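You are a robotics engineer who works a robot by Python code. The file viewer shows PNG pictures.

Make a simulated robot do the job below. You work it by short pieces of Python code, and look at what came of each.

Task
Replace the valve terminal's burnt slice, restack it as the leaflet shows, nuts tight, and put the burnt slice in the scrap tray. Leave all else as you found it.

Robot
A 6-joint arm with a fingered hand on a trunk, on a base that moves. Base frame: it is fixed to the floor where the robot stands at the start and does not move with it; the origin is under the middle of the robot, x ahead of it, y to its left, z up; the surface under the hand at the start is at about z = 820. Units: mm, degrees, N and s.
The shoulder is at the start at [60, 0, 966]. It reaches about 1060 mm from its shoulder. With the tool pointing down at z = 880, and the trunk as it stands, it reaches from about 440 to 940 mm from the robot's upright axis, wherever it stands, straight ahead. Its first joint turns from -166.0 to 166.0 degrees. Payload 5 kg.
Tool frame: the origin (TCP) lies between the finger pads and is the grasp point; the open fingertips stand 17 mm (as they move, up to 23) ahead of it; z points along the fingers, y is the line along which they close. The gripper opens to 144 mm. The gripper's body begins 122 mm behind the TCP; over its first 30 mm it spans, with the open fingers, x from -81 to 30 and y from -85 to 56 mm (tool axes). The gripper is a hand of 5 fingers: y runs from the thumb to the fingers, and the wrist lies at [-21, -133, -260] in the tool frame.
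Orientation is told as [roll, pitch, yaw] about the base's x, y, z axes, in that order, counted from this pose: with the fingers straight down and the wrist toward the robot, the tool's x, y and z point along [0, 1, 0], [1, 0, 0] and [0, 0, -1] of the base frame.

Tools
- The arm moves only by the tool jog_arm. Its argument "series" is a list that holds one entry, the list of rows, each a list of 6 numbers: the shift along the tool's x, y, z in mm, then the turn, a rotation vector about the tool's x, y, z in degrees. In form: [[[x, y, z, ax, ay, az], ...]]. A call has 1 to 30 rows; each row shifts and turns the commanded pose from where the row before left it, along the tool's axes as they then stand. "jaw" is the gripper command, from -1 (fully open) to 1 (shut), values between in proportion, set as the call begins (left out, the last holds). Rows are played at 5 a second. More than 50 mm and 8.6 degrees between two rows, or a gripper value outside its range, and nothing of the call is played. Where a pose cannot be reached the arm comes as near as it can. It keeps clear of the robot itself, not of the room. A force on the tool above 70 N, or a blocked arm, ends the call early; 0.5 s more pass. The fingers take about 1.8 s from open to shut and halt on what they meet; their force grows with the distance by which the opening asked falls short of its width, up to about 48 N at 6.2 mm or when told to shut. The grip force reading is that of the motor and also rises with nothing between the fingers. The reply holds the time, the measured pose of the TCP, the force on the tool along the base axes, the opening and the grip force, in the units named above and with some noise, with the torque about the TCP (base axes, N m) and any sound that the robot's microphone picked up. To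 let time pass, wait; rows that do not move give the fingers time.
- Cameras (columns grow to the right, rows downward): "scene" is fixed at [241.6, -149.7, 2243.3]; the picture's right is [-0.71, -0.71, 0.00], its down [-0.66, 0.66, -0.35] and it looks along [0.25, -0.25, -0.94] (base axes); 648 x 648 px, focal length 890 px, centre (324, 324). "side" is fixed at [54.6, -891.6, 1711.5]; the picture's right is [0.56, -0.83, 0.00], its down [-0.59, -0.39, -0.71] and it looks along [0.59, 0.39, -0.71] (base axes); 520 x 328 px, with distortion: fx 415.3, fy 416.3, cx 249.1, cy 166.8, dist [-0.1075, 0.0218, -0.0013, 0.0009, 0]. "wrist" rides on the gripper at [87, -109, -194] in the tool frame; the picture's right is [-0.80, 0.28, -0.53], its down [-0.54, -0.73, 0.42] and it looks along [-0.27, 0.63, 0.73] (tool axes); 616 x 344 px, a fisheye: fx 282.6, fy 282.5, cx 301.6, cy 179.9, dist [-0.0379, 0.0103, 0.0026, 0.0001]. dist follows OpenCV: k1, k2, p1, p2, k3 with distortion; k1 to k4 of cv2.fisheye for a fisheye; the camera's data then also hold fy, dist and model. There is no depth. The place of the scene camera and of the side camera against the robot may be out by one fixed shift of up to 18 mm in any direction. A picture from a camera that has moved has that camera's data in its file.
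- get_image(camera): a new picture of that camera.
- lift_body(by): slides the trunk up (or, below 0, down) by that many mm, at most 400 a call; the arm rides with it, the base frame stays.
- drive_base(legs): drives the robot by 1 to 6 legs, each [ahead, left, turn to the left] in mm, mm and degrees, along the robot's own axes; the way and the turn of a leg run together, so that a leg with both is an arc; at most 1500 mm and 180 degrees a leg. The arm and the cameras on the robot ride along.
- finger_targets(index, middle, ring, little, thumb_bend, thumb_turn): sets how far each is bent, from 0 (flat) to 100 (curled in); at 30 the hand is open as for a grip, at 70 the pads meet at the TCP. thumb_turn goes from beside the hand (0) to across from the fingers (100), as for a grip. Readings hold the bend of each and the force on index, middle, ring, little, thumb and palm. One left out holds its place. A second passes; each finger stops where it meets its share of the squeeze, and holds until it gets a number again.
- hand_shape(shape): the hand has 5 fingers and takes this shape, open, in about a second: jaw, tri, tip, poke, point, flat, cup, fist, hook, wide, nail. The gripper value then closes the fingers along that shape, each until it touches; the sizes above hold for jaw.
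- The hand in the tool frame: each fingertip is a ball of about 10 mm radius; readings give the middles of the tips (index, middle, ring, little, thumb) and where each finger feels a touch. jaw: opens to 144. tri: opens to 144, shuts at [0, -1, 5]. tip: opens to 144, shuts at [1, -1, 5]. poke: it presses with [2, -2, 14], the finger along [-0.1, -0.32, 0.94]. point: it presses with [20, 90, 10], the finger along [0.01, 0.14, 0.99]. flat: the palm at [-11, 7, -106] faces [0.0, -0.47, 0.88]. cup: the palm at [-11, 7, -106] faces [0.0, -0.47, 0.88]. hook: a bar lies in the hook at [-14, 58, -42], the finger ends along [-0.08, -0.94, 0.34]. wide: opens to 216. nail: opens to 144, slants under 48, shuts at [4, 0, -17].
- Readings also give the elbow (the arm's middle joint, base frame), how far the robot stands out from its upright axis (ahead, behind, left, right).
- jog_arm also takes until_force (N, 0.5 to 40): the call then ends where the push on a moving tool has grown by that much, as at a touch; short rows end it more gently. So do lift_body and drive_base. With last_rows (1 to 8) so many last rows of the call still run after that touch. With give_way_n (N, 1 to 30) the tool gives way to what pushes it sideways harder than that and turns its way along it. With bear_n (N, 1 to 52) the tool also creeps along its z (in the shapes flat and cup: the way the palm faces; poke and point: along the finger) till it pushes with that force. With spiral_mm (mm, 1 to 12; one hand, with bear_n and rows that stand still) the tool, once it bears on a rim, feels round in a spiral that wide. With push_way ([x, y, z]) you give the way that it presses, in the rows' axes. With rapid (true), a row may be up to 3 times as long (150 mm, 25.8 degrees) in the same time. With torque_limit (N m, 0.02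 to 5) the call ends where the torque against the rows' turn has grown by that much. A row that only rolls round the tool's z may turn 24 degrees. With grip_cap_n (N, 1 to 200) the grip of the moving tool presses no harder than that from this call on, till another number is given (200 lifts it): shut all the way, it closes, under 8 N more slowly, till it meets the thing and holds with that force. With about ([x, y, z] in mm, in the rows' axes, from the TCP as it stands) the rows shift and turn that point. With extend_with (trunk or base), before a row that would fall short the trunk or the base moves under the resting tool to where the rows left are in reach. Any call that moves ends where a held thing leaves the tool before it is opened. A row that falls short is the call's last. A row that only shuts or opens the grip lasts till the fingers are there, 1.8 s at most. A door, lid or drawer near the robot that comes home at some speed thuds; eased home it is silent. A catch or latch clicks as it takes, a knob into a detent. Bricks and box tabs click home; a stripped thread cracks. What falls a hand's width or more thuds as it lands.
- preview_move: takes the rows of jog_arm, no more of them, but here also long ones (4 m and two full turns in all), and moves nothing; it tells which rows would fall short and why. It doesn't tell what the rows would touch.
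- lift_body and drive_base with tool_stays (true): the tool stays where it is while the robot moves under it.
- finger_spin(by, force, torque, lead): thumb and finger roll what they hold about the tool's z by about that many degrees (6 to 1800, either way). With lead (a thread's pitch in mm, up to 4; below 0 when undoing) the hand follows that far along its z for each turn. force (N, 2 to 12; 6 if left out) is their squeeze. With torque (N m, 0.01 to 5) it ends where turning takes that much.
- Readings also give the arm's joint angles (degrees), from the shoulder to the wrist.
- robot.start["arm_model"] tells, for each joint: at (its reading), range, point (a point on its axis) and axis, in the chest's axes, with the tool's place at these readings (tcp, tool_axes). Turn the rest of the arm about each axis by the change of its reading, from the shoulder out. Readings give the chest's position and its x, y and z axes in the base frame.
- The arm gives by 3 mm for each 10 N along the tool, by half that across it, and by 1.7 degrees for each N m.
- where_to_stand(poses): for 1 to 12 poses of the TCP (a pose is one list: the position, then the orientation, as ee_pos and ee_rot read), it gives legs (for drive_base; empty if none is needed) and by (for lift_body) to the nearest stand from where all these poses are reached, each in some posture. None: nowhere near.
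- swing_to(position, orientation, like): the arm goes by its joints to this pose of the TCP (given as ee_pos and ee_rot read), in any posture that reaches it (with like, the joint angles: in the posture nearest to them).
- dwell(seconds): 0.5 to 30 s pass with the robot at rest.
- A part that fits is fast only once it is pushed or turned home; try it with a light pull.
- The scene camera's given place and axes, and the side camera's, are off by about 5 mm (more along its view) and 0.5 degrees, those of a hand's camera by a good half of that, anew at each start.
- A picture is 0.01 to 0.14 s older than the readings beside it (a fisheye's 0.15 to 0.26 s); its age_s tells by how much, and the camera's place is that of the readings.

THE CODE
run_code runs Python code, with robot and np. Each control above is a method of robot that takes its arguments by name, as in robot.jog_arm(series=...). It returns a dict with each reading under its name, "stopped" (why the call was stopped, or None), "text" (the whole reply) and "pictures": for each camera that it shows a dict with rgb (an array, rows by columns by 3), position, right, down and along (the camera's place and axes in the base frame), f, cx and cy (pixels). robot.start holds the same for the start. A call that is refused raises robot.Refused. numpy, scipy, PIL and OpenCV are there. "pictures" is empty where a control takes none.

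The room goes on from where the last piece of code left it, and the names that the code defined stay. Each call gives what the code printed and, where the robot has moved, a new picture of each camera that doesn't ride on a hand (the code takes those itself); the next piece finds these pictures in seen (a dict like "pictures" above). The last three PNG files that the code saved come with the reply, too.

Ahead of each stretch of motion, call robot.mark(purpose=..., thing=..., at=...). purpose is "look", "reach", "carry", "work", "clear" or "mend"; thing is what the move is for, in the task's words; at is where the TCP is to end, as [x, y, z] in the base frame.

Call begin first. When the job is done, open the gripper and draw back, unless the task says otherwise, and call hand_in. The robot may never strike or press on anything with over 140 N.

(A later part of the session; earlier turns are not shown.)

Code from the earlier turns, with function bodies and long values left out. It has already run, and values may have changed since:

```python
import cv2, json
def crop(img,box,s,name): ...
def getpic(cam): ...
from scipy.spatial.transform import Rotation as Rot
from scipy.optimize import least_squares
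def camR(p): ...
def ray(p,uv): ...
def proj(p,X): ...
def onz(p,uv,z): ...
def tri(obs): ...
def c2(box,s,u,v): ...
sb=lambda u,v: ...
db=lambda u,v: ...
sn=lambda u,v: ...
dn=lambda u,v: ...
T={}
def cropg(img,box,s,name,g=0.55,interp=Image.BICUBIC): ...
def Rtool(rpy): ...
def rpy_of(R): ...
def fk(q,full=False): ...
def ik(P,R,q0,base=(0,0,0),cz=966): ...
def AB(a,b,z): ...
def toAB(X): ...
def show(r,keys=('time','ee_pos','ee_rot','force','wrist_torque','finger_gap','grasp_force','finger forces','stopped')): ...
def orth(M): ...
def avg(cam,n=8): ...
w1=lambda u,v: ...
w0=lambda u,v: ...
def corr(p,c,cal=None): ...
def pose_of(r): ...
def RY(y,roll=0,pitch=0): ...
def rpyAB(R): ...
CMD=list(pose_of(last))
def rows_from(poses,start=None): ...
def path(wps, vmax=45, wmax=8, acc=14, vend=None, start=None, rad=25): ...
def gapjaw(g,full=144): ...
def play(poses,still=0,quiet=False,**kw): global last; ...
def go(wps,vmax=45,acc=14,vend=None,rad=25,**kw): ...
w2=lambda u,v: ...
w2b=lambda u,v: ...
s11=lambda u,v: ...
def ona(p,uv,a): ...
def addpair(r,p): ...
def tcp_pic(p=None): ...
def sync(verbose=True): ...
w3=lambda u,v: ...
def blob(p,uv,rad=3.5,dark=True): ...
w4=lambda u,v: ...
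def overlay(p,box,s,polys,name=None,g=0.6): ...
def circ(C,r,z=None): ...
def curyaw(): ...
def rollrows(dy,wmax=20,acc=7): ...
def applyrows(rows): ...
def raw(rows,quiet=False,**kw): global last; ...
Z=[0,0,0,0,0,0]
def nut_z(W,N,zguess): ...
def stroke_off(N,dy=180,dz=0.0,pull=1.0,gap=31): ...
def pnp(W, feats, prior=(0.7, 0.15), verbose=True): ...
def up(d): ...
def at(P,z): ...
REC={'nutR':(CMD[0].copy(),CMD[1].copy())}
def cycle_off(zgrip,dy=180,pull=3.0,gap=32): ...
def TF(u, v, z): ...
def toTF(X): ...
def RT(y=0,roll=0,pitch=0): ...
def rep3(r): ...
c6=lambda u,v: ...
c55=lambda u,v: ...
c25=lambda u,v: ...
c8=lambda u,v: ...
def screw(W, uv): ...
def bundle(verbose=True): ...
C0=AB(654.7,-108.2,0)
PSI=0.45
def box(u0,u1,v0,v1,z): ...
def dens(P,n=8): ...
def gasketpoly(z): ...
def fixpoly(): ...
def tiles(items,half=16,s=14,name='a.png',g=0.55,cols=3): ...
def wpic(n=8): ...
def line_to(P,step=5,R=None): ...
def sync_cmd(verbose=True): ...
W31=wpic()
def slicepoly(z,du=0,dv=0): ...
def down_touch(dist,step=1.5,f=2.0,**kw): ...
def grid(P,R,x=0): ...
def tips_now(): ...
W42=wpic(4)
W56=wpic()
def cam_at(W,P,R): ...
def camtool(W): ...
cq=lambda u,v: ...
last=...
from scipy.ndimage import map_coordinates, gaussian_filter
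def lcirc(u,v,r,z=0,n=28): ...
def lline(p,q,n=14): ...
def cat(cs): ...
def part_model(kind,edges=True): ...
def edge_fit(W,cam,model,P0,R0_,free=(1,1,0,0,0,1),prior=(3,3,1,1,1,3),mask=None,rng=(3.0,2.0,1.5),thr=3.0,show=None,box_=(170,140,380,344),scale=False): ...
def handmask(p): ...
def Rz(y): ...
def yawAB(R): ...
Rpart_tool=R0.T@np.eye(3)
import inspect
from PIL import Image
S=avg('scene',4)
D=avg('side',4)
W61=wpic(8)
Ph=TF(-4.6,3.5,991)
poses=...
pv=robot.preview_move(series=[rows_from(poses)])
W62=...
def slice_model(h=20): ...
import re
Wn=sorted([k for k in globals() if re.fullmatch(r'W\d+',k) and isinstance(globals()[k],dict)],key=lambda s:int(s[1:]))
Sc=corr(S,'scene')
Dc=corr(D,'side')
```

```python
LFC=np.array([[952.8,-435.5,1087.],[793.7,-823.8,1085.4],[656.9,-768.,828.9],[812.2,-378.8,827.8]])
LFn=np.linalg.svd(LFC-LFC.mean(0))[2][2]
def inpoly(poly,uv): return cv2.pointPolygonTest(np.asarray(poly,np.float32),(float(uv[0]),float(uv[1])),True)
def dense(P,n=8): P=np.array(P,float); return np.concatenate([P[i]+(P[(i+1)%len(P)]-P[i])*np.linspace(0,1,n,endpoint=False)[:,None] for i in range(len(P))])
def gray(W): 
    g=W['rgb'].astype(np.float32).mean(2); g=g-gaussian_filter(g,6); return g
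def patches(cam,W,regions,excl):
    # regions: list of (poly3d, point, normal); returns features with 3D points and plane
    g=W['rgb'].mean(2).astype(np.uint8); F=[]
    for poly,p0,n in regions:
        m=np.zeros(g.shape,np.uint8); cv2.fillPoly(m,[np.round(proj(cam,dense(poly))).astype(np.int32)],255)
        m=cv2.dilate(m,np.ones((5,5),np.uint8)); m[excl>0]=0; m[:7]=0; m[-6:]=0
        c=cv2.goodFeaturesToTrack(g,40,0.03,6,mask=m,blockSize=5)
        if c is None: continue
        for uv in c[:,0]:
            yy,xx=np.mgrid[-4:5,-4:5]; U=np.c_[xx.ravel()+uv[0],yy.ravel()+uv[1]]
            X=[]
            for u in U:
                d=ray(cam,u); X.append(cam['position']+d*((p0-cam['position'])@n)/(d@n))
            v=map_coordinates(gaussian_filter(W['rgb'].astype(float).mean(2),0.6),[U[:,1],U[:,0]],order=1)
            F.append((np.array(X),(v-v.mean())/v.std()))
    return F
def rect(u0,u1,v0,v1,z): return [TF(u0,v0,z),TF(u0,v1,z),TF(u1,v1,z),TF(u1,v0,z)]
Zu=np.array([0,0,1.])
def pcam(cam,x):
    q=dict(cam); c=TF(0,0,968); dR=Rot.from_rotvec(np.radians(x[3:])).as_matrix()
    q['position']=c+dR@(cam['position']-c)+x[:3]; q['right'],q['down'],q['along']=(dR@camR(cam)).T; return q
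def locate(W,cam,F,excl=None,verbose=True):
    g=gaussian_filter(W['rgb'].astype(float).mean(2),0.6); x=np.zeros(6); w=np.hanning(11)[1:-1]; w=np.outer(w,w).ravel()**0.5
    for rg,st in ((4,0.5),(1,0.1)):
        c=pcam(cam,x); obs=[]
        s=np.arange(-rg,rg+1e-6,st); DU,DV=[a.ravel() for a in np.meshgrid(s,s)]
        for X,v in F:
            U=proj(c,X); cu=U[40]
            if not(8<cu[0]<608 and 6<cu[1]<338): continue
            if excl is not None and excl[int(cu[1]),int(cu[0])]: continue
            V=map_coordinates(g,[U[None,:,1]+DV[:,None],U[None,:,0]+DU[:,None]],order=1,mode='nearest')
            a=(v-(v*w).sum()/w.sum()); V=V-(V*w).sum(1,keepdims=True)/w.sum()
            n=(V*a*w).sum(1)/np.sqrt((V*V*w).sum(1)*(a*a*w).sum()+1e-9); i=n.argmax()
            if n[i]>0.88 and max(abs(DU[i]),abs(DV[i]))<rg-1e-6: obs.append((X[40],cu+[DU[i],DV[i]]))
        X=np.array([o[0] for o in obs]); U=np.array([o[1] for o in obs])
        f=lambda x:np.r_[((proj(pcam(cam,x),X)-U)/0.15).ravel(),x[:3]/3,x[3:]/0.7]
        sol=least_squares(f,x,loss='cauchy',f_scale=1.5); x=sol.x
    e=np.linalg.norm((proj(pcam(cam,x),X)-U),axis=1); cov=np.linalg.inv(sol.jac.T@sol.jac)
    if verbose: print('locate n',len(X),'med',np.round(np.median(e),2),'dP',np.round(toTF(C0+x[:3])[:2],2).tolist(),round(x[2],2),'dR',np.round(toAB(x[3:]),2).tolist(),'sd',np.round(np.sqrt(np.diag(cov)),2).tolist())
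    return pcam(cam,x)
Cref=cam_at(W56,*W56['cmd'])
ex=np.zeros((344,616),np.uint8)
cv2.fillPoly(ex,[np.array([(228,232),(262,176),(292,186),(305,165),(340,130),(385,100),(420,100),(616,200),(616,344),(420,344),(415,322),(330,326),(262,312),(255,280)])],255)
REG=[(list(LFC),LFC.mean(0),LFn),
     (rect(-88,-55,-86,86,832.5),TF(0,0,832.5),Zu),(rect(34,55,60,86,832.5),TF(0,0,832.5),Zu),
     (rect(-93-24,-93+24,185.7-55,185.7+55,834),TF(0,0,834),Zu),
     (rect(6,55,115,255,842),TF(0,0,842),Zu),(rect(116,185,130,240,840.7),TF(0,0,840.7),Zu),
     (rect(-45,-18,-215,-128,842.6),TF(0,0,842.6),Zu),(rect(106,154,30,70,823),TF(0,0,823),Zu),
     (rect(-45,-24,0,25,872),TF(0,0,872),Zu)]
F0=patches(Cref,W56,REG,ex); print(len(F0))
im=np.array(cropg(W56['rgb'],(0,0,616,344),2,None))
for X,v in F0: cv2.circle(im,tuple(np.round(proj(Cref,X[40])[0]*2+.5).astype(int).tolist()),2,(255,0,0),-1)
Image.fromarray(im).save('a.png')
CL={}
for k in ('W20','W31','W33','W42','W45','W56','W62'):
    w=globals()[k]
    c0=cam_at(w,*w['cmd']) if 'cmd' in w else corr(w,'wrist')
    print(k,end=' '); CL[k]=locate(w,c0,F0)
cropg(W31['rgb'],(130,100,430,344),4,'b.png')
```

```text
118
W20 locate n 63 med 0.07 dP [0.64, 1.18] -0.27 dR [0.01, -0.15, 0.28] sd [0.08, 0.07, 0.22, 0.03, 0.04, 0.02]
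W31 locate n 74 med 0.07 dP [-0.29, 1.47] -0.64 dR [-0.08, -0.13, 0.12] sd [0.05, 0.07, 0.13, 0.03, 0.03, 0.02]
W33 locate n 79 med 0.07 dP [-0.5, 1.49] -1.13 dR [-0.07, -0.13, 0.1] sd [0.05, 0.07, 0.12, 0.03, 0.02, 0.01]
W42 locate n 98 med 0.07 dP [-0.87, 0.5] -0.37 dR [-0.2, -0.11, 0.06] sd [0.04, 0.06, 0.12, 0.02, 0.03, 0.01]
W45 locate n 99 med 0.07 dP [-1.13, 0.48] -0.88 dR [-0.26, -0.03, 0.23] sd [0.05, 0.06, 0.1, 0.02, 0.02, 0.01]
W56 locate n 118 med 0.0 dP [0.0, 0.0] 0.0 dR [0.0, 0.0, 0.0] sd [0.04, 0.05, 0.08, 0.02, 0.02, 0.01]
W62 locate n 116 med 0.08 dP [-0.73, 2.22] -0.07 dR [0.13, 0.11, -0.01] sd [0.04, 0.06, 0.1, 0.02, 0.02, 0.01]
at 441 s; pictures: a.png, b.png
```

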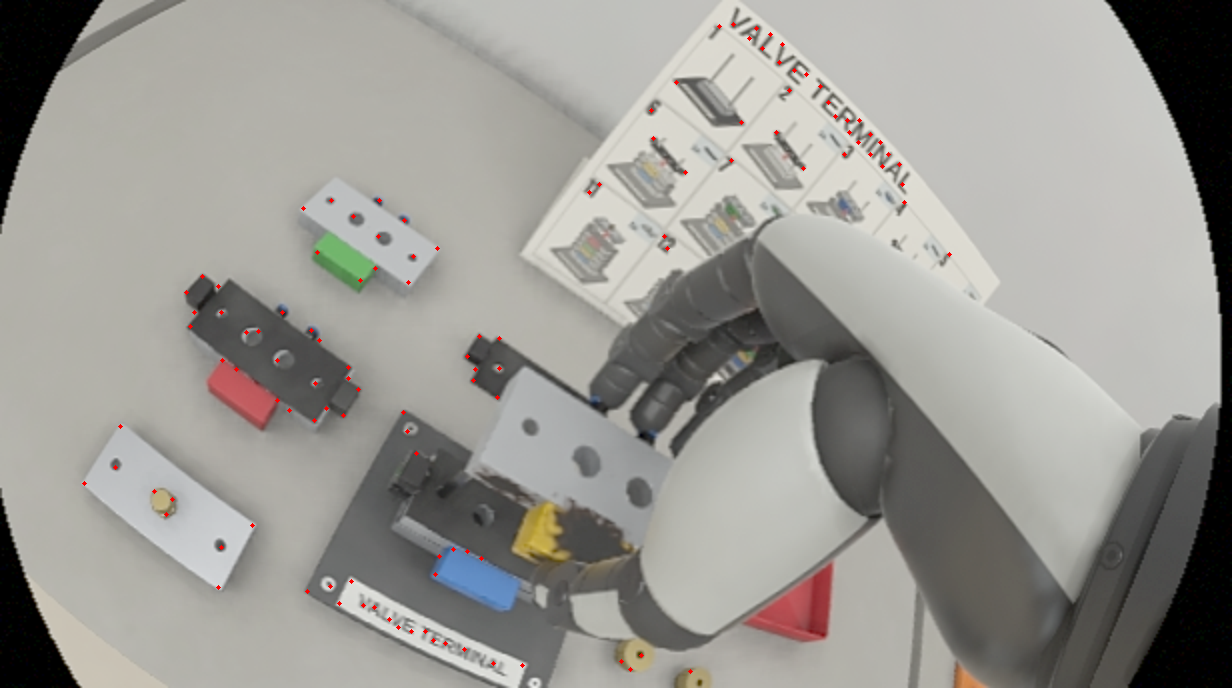

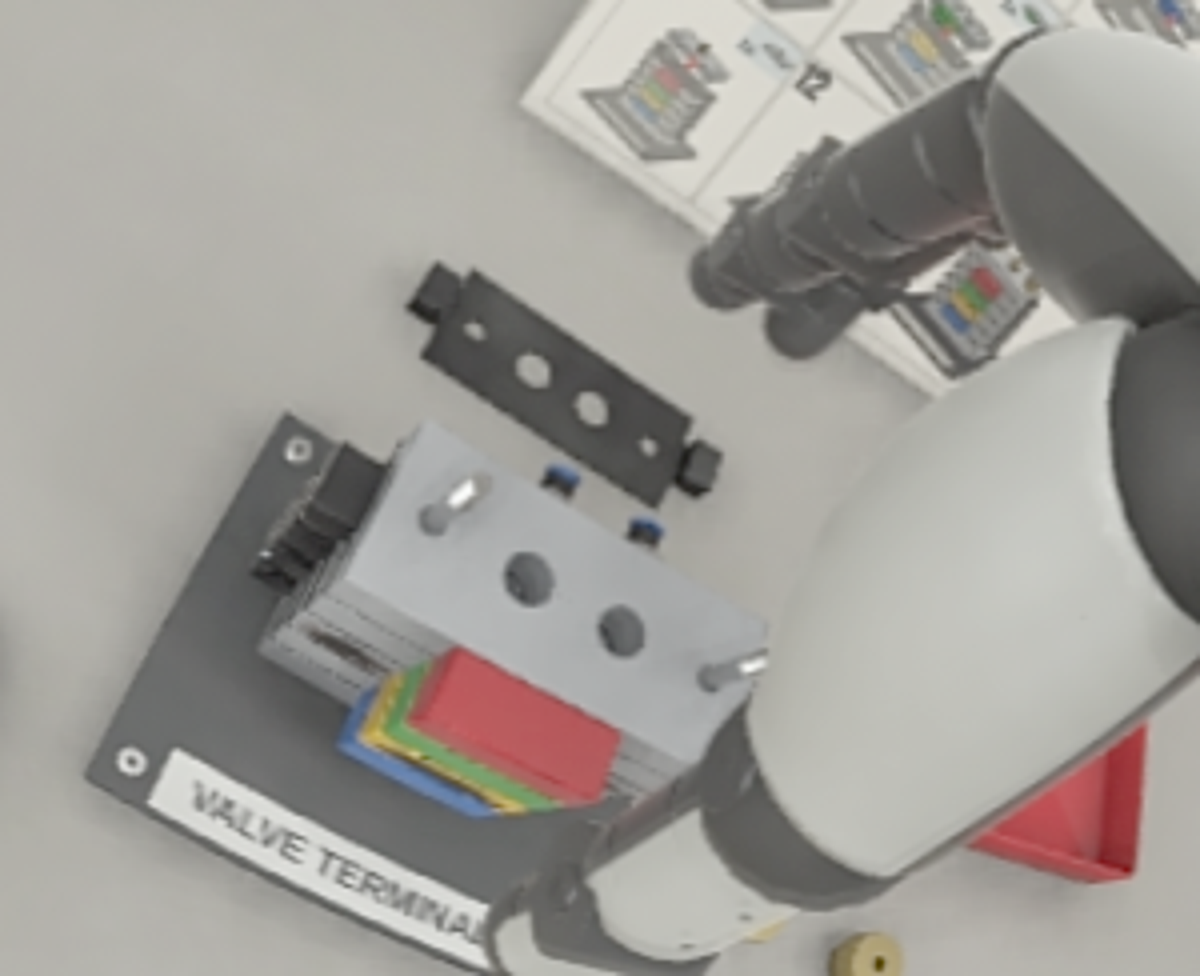

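```python
RTp=Rz(PSI)
def show_part(nm,P,R,h=20):
    Rr=RTp.T@R; e=Rot.from_matrix(Rr).as_euler('xyz',degrees=True)
    print(nm,'top',np.round(toTF(P),2).tolist(),'rot',np.round(e,2).tolist(),'botL',np.round(toTF(P+R@[0,42,-h]),2).tolist(),'botR',np.round(toTF(P+R@[0,-42,-h]),2).tolist())
def top_model(): return cat([lcirc(0,14,7,0),lcirc(0,-14,7,0),lline((24,-55,0),(24,55,0),24),lline((-24,-55,0),(-24,55,0),24),lline((-24,55,0),(24,55,0))])
for k,z in (('W31',938),('W42',916.5)):
    P,R,info=edge_fit(globals()[k],CL[k],top_model(),TF(0,0,z),RTp,free=(1,1,1,0,0,1),prior=(3,3,1,3,3,3),mask=handmask,thr=1.5); show_part(k+' stack',P,R); print(info)
for k in ('W33','W45','W56','W62'):
    w=globals()[k]; P0_=w['cmd'][0]+w['cmd'][1]@np.array([-3.6 if k in('W56','W62') else 0,5,-2.4 if k!='W45' else 1])
    if k in('W33','W45'): P0_=TF(0,0,{'W33':995,'W45':992}[k])
    P,R,info=edge_fit(w,CL[k],slice_model(),P0_,RTp,free=(1,1,1,1,1,1),prior=(3,3,2,3,3,3),mask=handmask,thr=1.5,rng=(4,3,2,1.5)); show_part(k+' held',P,R); print(info)
def rodpolys(): 
    out=[]
    for v in (42.1,-42.1):
        for z in (968,938,916.5):
            t=np.linspace(0,2*np.pi,25); out.append((np.array([TF(3*np.cos(a),v+3*np.sin(a),z) for a in t]),(255,0,0)))
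    return out
overlay(dict(CL['W31'],rgb=W31['rgb']),(220,205,340,290),10,rodpolys(),'a.png')
overlay(dict(CL['W42'],rgb=W42['rgb']),(215,205,335,290),10,rodpolys(),'b.png')
```

```text
W31 stack top [-0.63, 1.3, 937.32] rot [0.0, 0.0, 0.34] botL [-0.88, 43.3, 917.32] botR [-0.39, -40.7, 917.32]
{'n': 113, 'mad': 0.1, 'bias': [0.02, 0.17, 0.18, 0.02, 0.03], 'd': [-0.63, 1.3, -0.68, 0.34]}
W42 stack top [-1.05, 1.0, 916.68] rot [0.0, 0.0, 0.3] botL [-1.27, 43.0, 896.68] botR [-0.83, -41.0, 896.68]
{'n': 115, 'mad': 0.13, 'bias': [0.2, 0.21, 0.18, -0.16, -0.03], 'd': [-1.05, 1.0, 0.18, 0.3]}
W33 held top [-1.68, 1.29, 993.21] rot [0.06, -0.06, 0.18] botL [-1.79, 43.31, 973.25] botR [-1.53, -40.69, 973.16]
{'n': 134, 'mad': 0.13, 'bias': [0.01, 0.15, 0.01, -0.09, 0.12, -0.24, -0.35, -1.21, 0.14], 'd': [-1.68, 1.29, -1.79, 0.06, -0.06, 0.18]}
W45 held top [-0.4, 0.37, 991.35] rot [-0.1, -1.33, -0.09] botL [0.13, 42.34, 971.28] botR [-0.01, -41.66, 971.43]
{'n': 131, 'mad': 0.13, 'bias': [0.05, 0.08, 0.0, -0.05, 0.0, -0.0, -0.22, -1.06, 1.07], 'd': [-0.4, 0.37, -0.65, -0.1, -1.33, -0.09]}
W56 held top [0.64, -0.18, 993.95] rot [0.09, -0.86, 0.51] botL [0.56, 41.85, 974.01] botR [1.31, -42.15, 973.88]
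{'n': 123, 'mad': 0.11, 'bias': [0.1, 0.16, 0.23, 0.08, -0.04, -0.03, -0.44, -0.79, 0.82], 'd': [0.24, -0.08, -0.45, 0.09, -0.86, 0.51]}
W62 held top [0.34, 1.4, 991.18] rot [1.69, 0.11, -0.8] botL [0.9, 43.97, 972.43] botR [-0.28, -39.98, 969.95]
{'n': 130, 'mad': 0.11, 'bias': [0.1, 0.13, 0.18, -0.0, -0.3, -0.1, -0.42, -1.17, 0.61], 'd': [-0.06, 1.5, -2.22, 1.69, 0.1, -0.8]}
at 441 s; pictures: a.png, b.png
```

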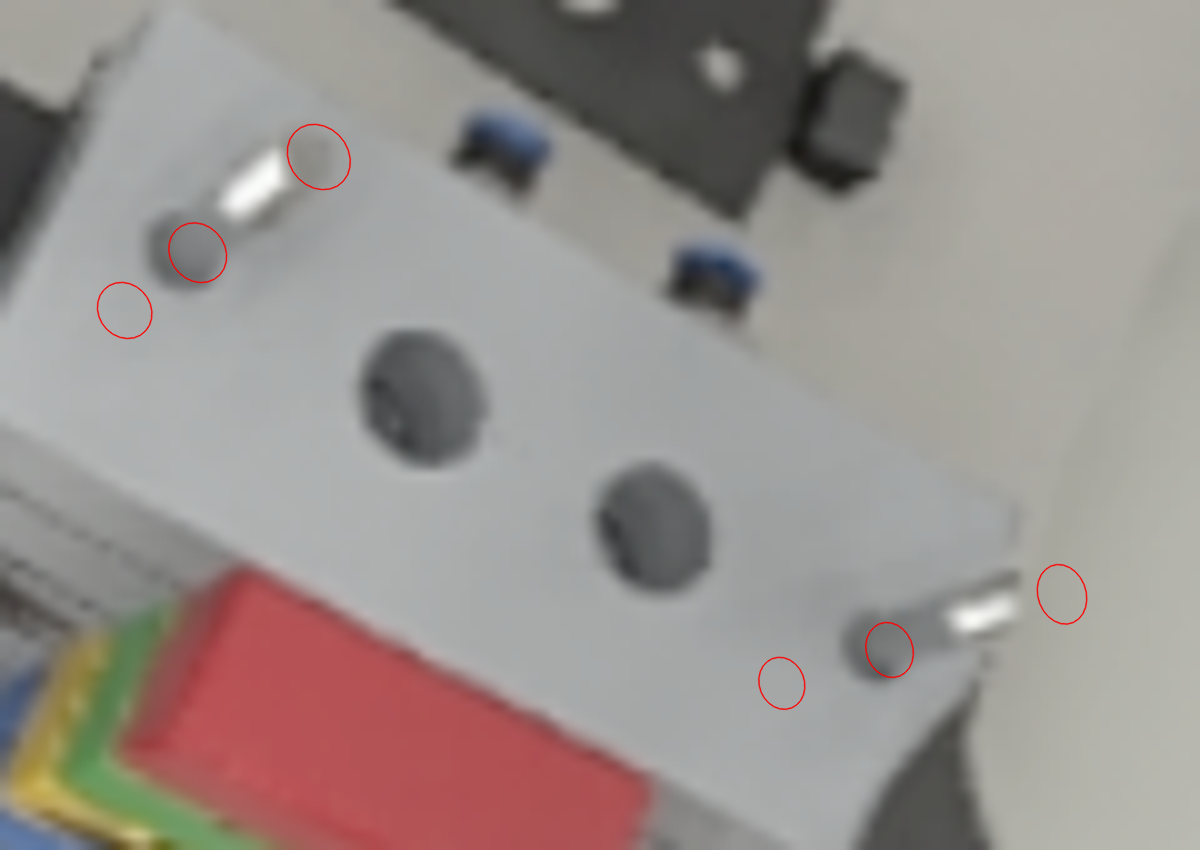

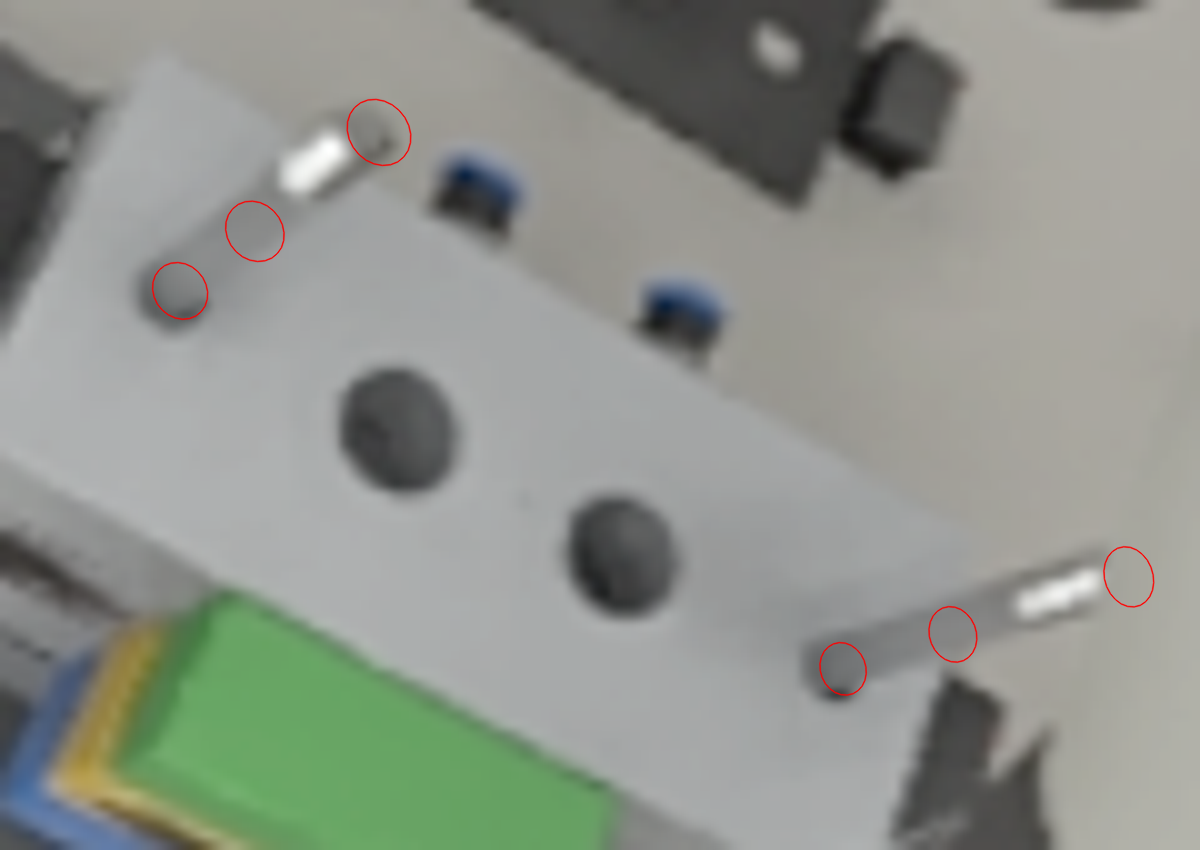

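```python
ROD=np.array([-0.6,1.0]); RODYAW=0.3
def aligned(P,R,h,level=0.7,dz=0):
    # P,R: held part's top-face pose in the hover frame -> commanded TCP pose that puts its bottom holes over the rods
    e=Rot.from_matrix(RTp.T@R).as_euler('xyz',degrees=True)
    Rn=RTp@Rot.from_euler('xyz',[e[0]*(1-level),e[1]*(1-level),RODYAW],degrees=True).as_matrix(); dR=Rn@R.T
    B=P+R@[0,0,-h]; Bn=TF(ROD[0],ROD[1],B[2]+dz)
    return Bn+dR@(CMD[0]-B),dR@CMD[1]
P,R,info=edge_fit(W62,CL['W62'],slice_model(),CMD[0]+CMD[1]@np.array([-3.6,5,-1]),RTp,free=(1,1,1,1,1,1),prior=(3,3,2,3,3,3),mask=handmask,thr=1.5,rng=(4,3,2,1.5)); show_part('held',P,R)
Pa,Ra=aligned(P,R,20); print(toTF(Pa),rpyAB(Ra))
robot.mark(purpose='carry',thing='new slice',at=at(Pa,892.5).tolist())
poses=[(Pa-[0,0,0.5],Ra)]+[(Pa-[0,0,0.5+d],Ra) for d in np.cumsum([1,1.5,2,2,2,2,2,2.5,3,4,4])]
r=raw(rows_from(poses),until_force=4,quiet=True); rep3(r)
```

```text
held top [0.37, 1.38, 991.12] rot [1.68, 0.11, -0.81] botL [0.94, 43.95, 972.36] botR [-0.26, -40.01, 969.89]
[ -5.6   2.8 991. ] [-1.2 -0.1  1.6]
t=444.2 TF=[ -5.    3.2 973. ] cmd=[ -5.    3.2 973. ] rpy=[-1.2 -0.1  1.5] F=[ 0.5  1.3 -0.9] Tq=[0.02, -0.0, -0.01] gap=72.9 ff=(12.9, 6.4, 19.3)
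      tips=([7.8, 47.1, 7.0], [-15.6, 47.9, 6.3], [1.2, -46.8, 3.7]) touch=[[8.8, 40.4, 6.9], [-16.3, 41.1, 7.4], [-0.1, -38.9, 4.1]] stop=stopped in row 12: the force on the tool changed by as much as was ask
at 444 s; pictures: scene, side
```

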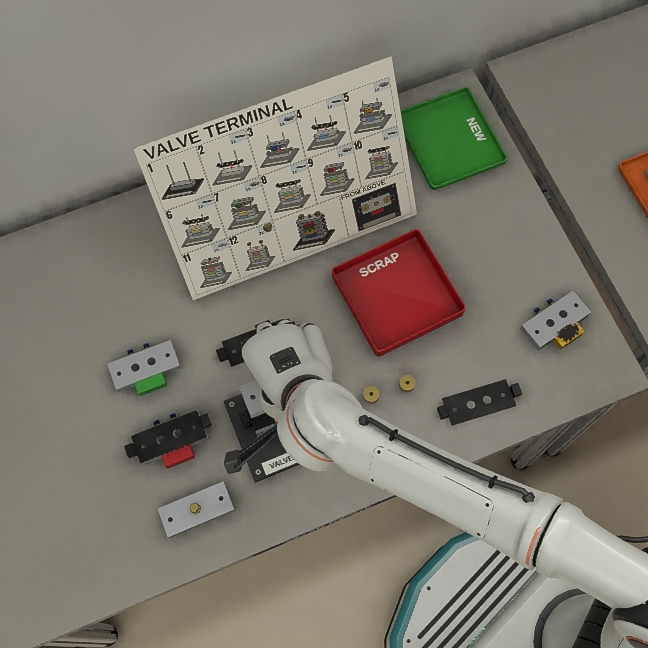

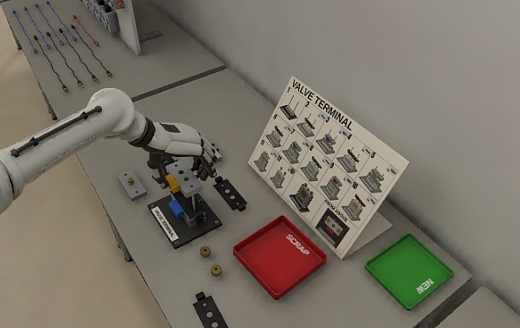

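```python
print(last['text'][:900])
CMD[1]=Ra; sync_cmd(); print(toTF(CMD[0]))
W63=wpic(8); C63=locate(W63,cam_at(W63,*CMD),F0)
P,R,info=edge_fit(W63,C63,slice_model(),CMD[0]+CMD[1]@np.array([-3.6,5,-1]),RTp,free=(1,1,1,1,1,1),prior=(3,3,2,3,3,3),mask=handmask,thr=1.5,rng=(4,3,2,1.5),show='a.png'); show_part('held',P,R); print(info)
print('in tool',np.round(CMD[1].T@(P-CMD[0]),2))
```

```text
time: 444.2
ee_pos: [558.8, -347.6, 973.0]
ee_rot: [-1.2, -0.1, -21.2]
force: [1.0, 1.0, -0.9]
wrist_torque: [0.02, -0.01, -0.01]
finger_gap: 72.9
grasp_force: 21.5
shape: jaw
bend: [49.0, 49.0, 53.0, 46.0, 51.0, 100.0]
finger forces: [12.9, 6.4, 0.0, 0.1, 19.3, 0.0]
fingertips: [[7.8, 47.1, 7.0], [-15.6, 47.9, 6.3], [-39.2, 42.1, 0.6], [-60.1, 57.0, -16.9], [1.2, -46.8, 3.7]]
touch: [[8.8, 40.4, 6.9], [-16.3, 41.1, 7.4], -, -, [-0.1, -38.9, 4.1]]
joint angles: [-15.0, 3.8, 0.0, 103.2, -44.8, 53.9, 37.5]
elbow: [34.7, -417.6, 1317.3]
joints allow a turn about the tool's z of: [100.0, -140.0]
trunk travel left (down, up): [-375.0, 215.0]
robot x, y, heading: [-83.9, -432.2, -0.5]
stands out: [730.0, 319.0, 319.0, 319.0]
chest position: [-81.9, -433.6, 966.4]
chest axes: [[1.0, -0.0045, -0.001], [0.0045, 1.0, -0.0007], [0.001, 0.0007, 1.0]]
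stopped in row 12: the force on the tool changed 
cmd offset [0.47, -0.19, -0.53] sd [0.49, 0.4, 0.63]
[ -4.6   3.  972.5]
locate n 113 med 0.11 dP [-0.24, 0.73] 0.03 dR [-0.04, -0.12, 0.21] sd [0.04, 0.06, 0.1, 0.02, 0.02, 0.01]
held top [0.59, -0.12, 972.97] rot [0.73, 0.63, 0.17] botL [0.25, 42.13, 953.5] botR [0.49, -41.86, 952.44]
{'n': 132, 'mad': 0.11, 'bias': [0.15, 0.09, 0.0, -0.18, -0.21, -0.08, -0.28, -1.33, -0.05], 'd': [0.08, 0.35, -0.59, 0.73, 0.63, 0.17]}
in tool [-3.2  5.1 -0.4]
at 444 s; pictures: scene, side, a.png
```

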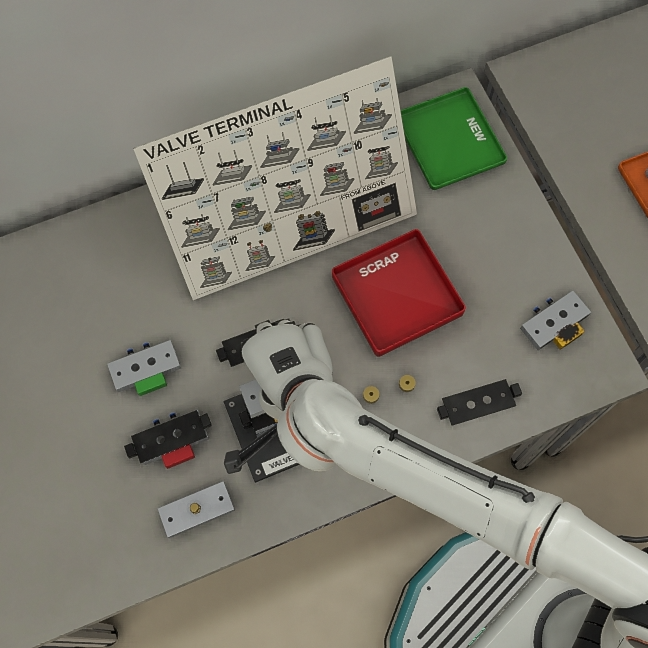

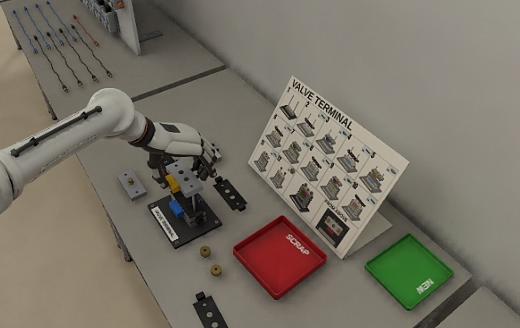

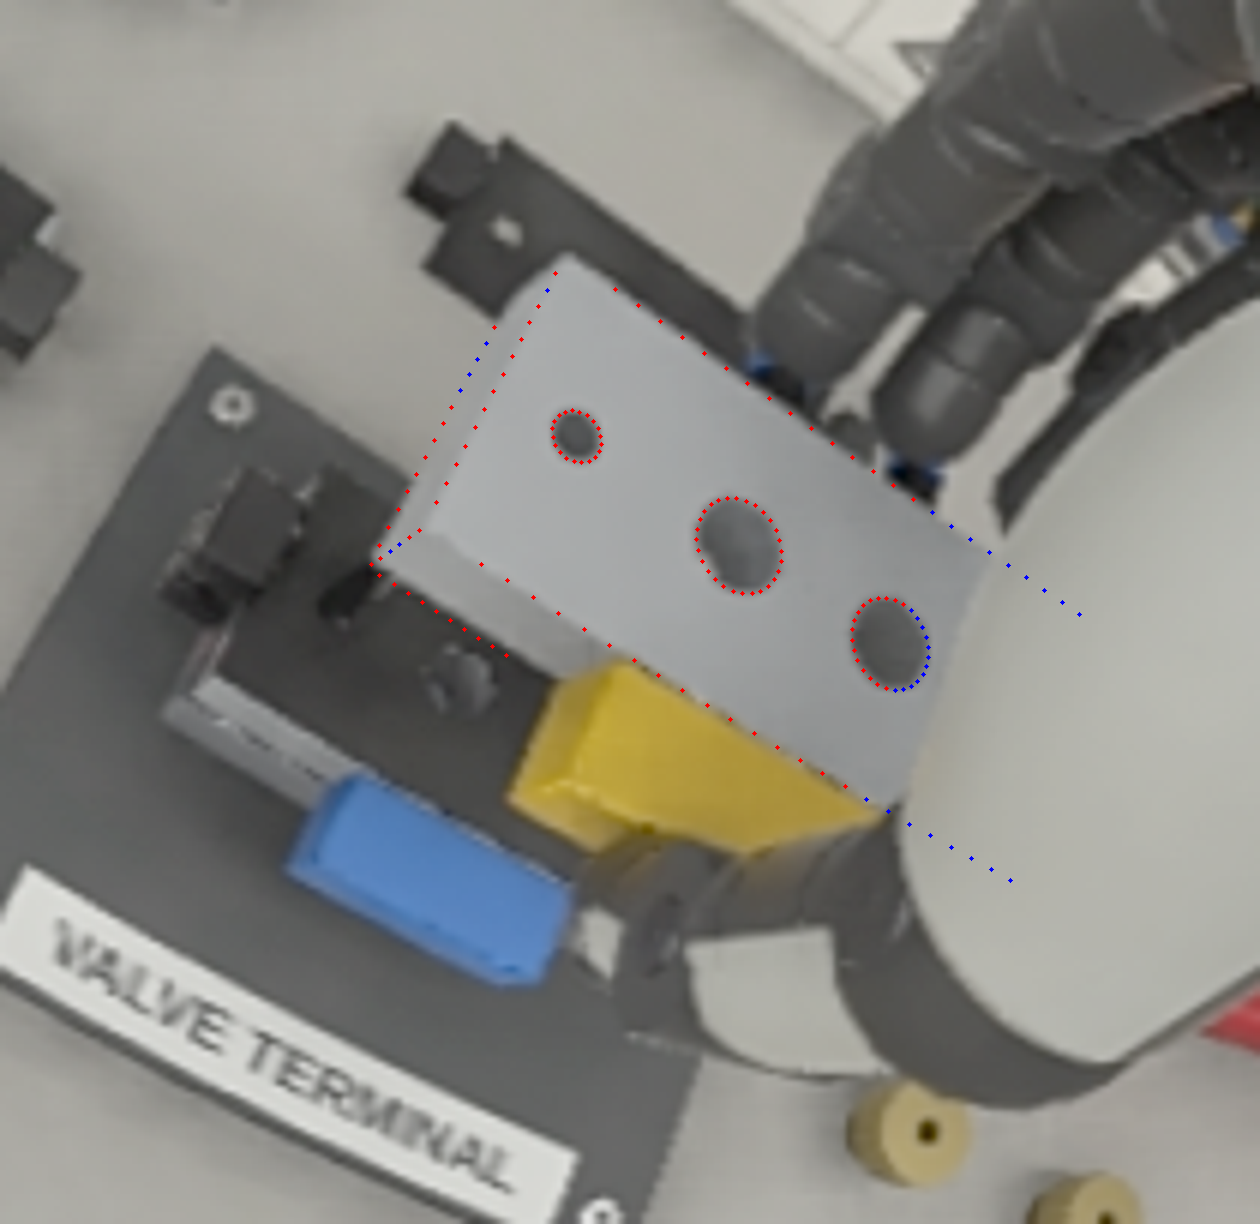

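```python
P0_=CMD[0]+ (TF(0.1,0.7,0)-TF(0,0,0))
steps=[2,3,4]+[5]*12+[3,2,1.5,1.5,1.5,1.5,1.5,1.5]
poses=[(P0_-[0,0,d],CMD[1]) for d in np.cumsum(steps)]; print(poses[-1][0][2])
R_=CMD[1]
r=raw(rows_from(poses),until_force=7,quiet=True); rep3(r)
if r['stopped']: CMD[:]=[at(P0_,r['ee_pos'][2]),R_]; sync_cmd()
W64=wpic(6); cropg(W64['rgb'],(130,100,430,344),4,'a.png')
Pp,Rp,info=edge_fit(W64,camtool(W64),slice_model(),np.array([-3.6,5,-1]),Rpart_tool,free=(1,1,1,1,1,1),prior=(3,3,1.5,3,3,3),mask=handmask,thr=1.5)
show_part('held',CMD[0]+CMD[1]@Pp,CMD[1]@Rp)
```

```text
889.4734308104316
t=449.1 TF=[ -5.1   3.9 895.9] cmd=[ -5.1   3.9 895.9] rpy=[-1.3 -0.2  1.6] F=[-1.5  1.4  1.8] Tq=[-0.01, -0.13, 0.04] gap=67.7 ff=(11.9, 6.8, 19.2)
      tips=([8.2, 45.9, 6.4], [-15.1, 43.9, 4.8], [0.1, -43.3, 4.5]) touch=[[7.5, 40.2, 6.1], [-17.0, 41.0, 6.6], [1.0, -39.9, 3.5]] stop=stopped in row 22: the force on the tool changed by as much as was ask 
cmd offset [-0.47, -0.06, -0.65] sd [0.41, 0.56, 0.48]
held top [0.45, -0.12, 895.46] rot [0.28, 0.76, 0.18] botL [0.05, 41.97, 875.67] botR [0.31, -42.02, 875.26]
at 449 s; pictures: scene, side, a.png
```

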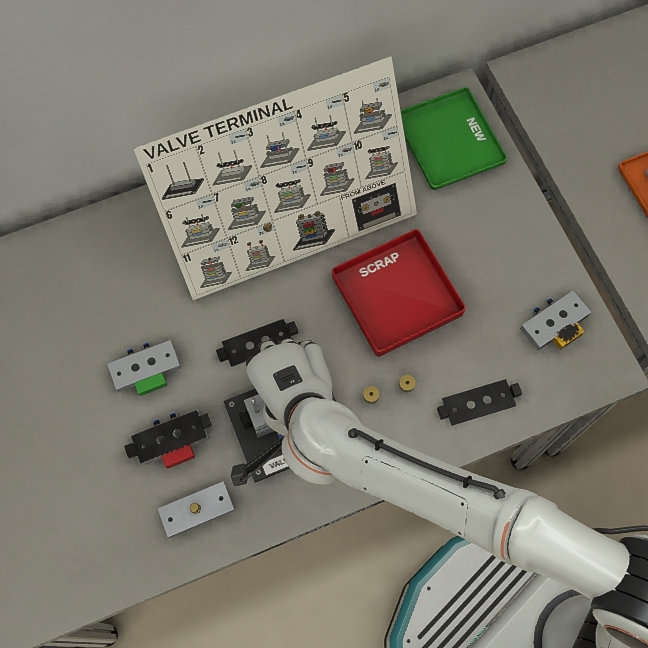

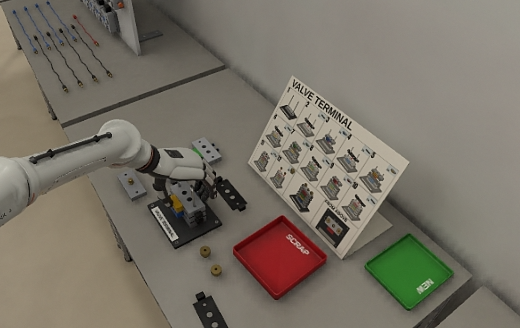

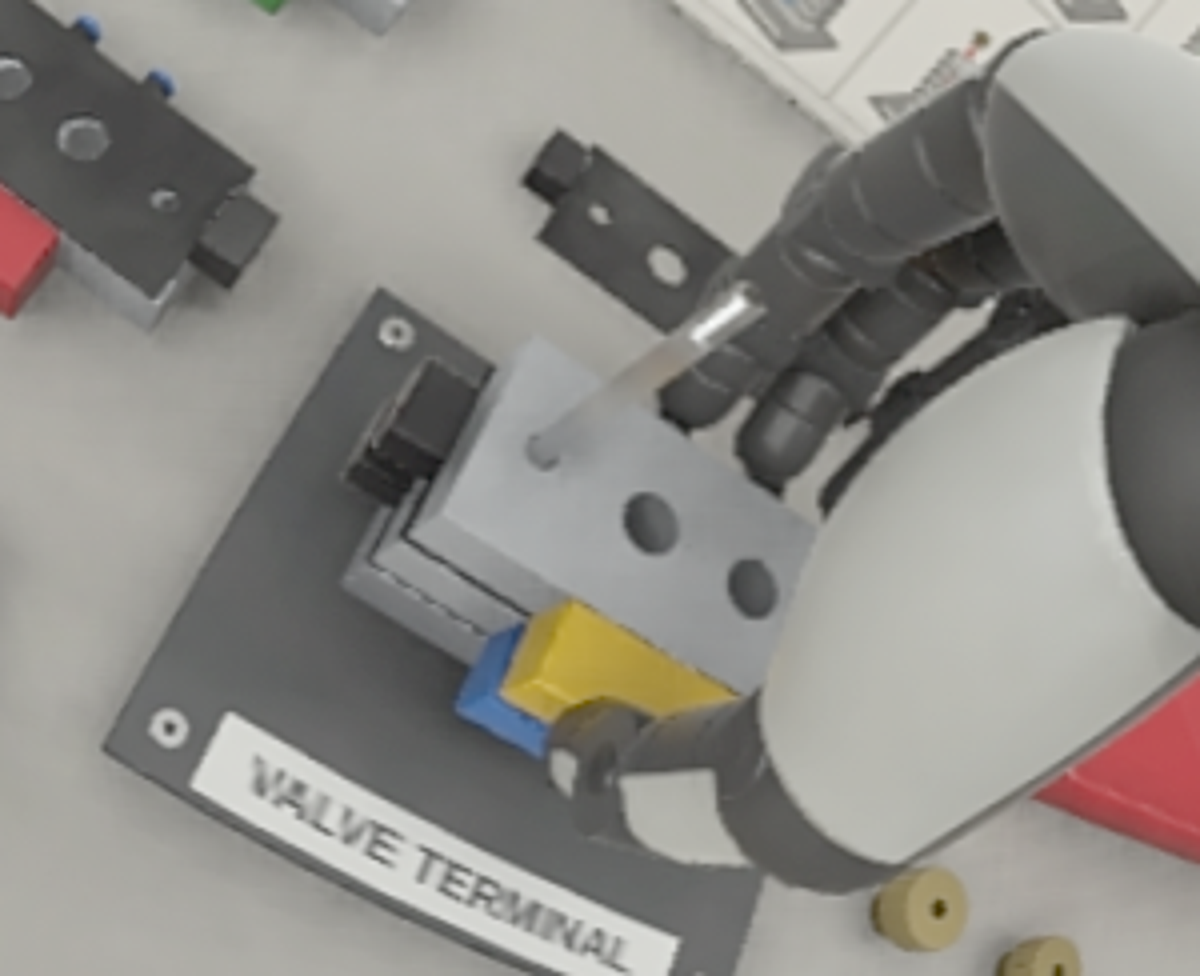

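```python
robot.mark(purpose='clear',thing='new slice',at=TF(-5,4,995).tolist())
r=raw([Z],jaw=gapjaw(104),quiet=True); rep3(r)
Pg3,Rg3=REC['g3']
poses=path([(at(CMD[0],998),RT(0)),(TF(-50,-150,996),RT(45)),(at(Pg3,890),Rg3),(at(Pg3,866),Rg3)],vmax=45,acc=12,vend=6,rad=14)
print(len(poses),[np.round(toTF(p)).tolist() for p,_ in poses[:8]])
robot.mark(purpose='reach',thing='gasket',at=Pg3.tolist())
r=play(poses,quiet=True); rep3(r)
r=robot.hand_shape(shape='tip'); last=r; rep3(r); print(r['fingertips'])
W65=wpic(8)
Rg_tool=RT(90).T@RTp
Pp,Rp,info=edge_fit(W65,camtool(W65),part_model('gasket'),np.array([3.5,-2,CMD[0][2]-822.2]),Rg_tool,free=(1,1,0,0,0,1),mask=handmask,show='a.png',rng=(4,3,2,1.5))
print(np.round(Pp,2),info)
```

```text
t=450.6 TF=[ -5.1   3.8 894.2] cmd=[ -4.9   3.7 895.3] rpy=[-1.2 -0.1  1.5] F=[-0.4  0.4  1.1] Tq=[0.0, -0.01, 0.01] gap=106.5 ff=(0.0, 0.0, 0.1)
      tips=([7.3, 62.2, 6.3], [-15.1, 62.3, 4.8], [0.4, -64.3, 3.7]) touch=[] stop= 
17 [[-5.0, 4.0, 907.0], [-5.0, 4.0, 930.0], [-5.0, 4.0, 966.0], [-7.0, -4.0, 998.0], [-15.0, -30.0, 998.0], [-23.0, -57.0, 997.0], [-31.0, -84.0, 997.0], [-38.0, -110.0, 997.0]]
t=455.1 TF=[-105.8 -298.8  864.7] cmd=[-103.2 -300.2  866. ] rpy=[ 0.2  0.  85.4] F=[-0.1  0.1  0.2] Tq=[-0.01, -0.03, -0.01] gap=106.5 ff=(0.0, 0.0, 0.0)
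      tips=([7.3, 62.2, 6.3], [-15.1, 62.3, 4.8], [0.4, -64.3, 3.7]) touch=[] stop= 
t=456.0 TF=[-105.5 -298.9  864.8] cmd=[-103.2 -300.2  866. ] rpy=[ 0.1 -0.1 85.3] F=[ 0.1 -0.6  0.2] Tq=[-0.03, -0.03, -0.04] gap=135.8 ff=(0.0, 0.0, 0.1)
      tips=([0.5, 80.0, 3.7], [-12.9, -5.2, -61.5], [1.5, -82.5, 3.9]) touch=[] stop= 
[[0.5, 80.0, 3.7], [-12.9, -5.2, -61.5], [-36.3, -10.1, -76.1], [-52.5, -13.2, -83.4], [1.5, -82.5, 3.9]]
[ 1.2 -0.7 43.8] {'n': 151, 'mad': 0.16, 'bias': [0.42, 0.4, 0.35, 0.24, -0.2, 0.57, 1.33, 0.14], 'd': [2.32, 1.3, -0.55]}
at 459 s; pictures: scene, side, a.png
```

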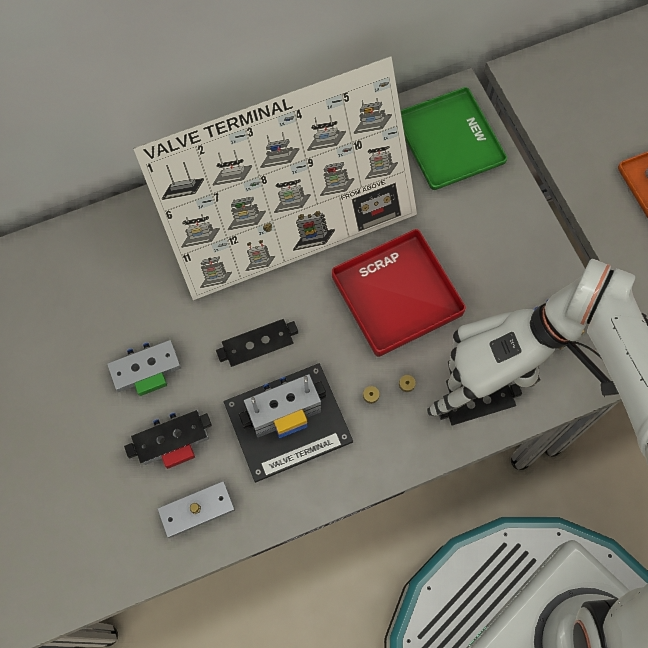

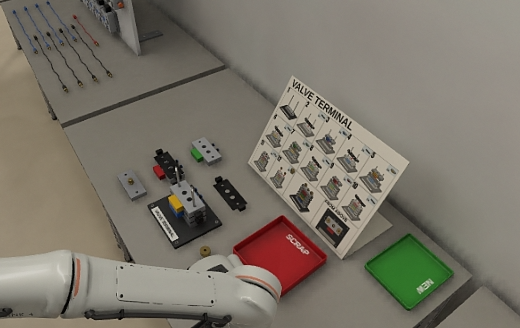

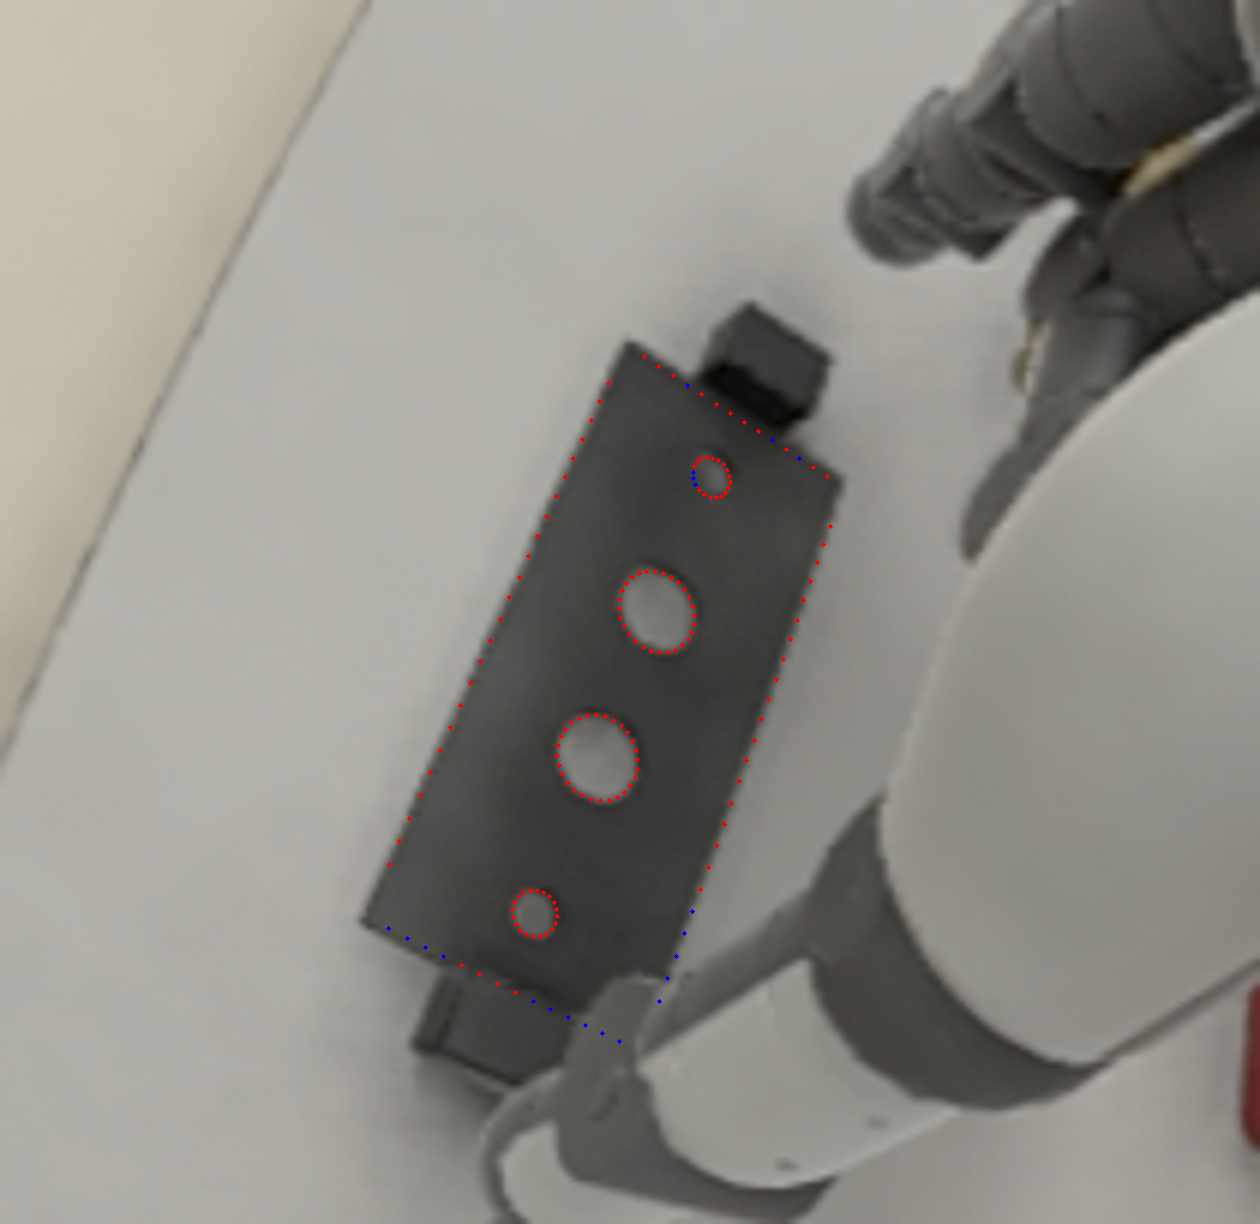

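```python
robot.mark(purpose='reach',thing='gasket',at=Pg3.tolist())
P0_=CMD[0]+CMD[1]@np.array([-0.8,0,0]); R_=RT(84.6)
poses=[(P0_-[0,0,d],R_) for d in np.cumsum([4,5,5,5,4,3,2,1.2,0.6])]
r=raw(rows_from(poses)+[Z],until_force=4,quiet=True,jaw=-1); rep3(r)
if r['stopped']: CMD[:]=[at(P0_,r['ee_pos'][2]),R_]; sync_cmd()
W66=wpic(8)
Pp,Rp,info=edge_fit(W66,camtool(W66),part_model('gasket'),np.array([3,-1.5,CMD[0][2]-822.2]),Rg_tool,free=(1,1,0,0,0,1),mask=handmask,show='a.png',rng=(4,3,2,1.5))
print(np.round(Pp,2),info)
```

```text
t=461.3 TF=[-102.7 -298.4  836.6] cmd=[-102.4 -300.2  836.2] rpy=[ 0.2  0.  85.1] F=[ 0.1 -0.3 -0.2] Tq=[0.0, -0.01, -0.02] gap=135.3 ff=(0.0, 0.0, 0.1)
      tips=([-0.5, 78.7, 5.3], [-13.8, -5.2, -67.0], [1.5, -82.5, 3.9]) touch=[] stop= 
[ 3.6 -0.5 14. ] {'n': 153, 'mad': 0.17, 'bias': [0.75, 0.62, 0.44, 0.34, -0.16, 0.67, 1.38, 0.11], 'd': [-0.57, 0.96, -0.08]}
at 464 s; pictures: scene, side, a.png
```

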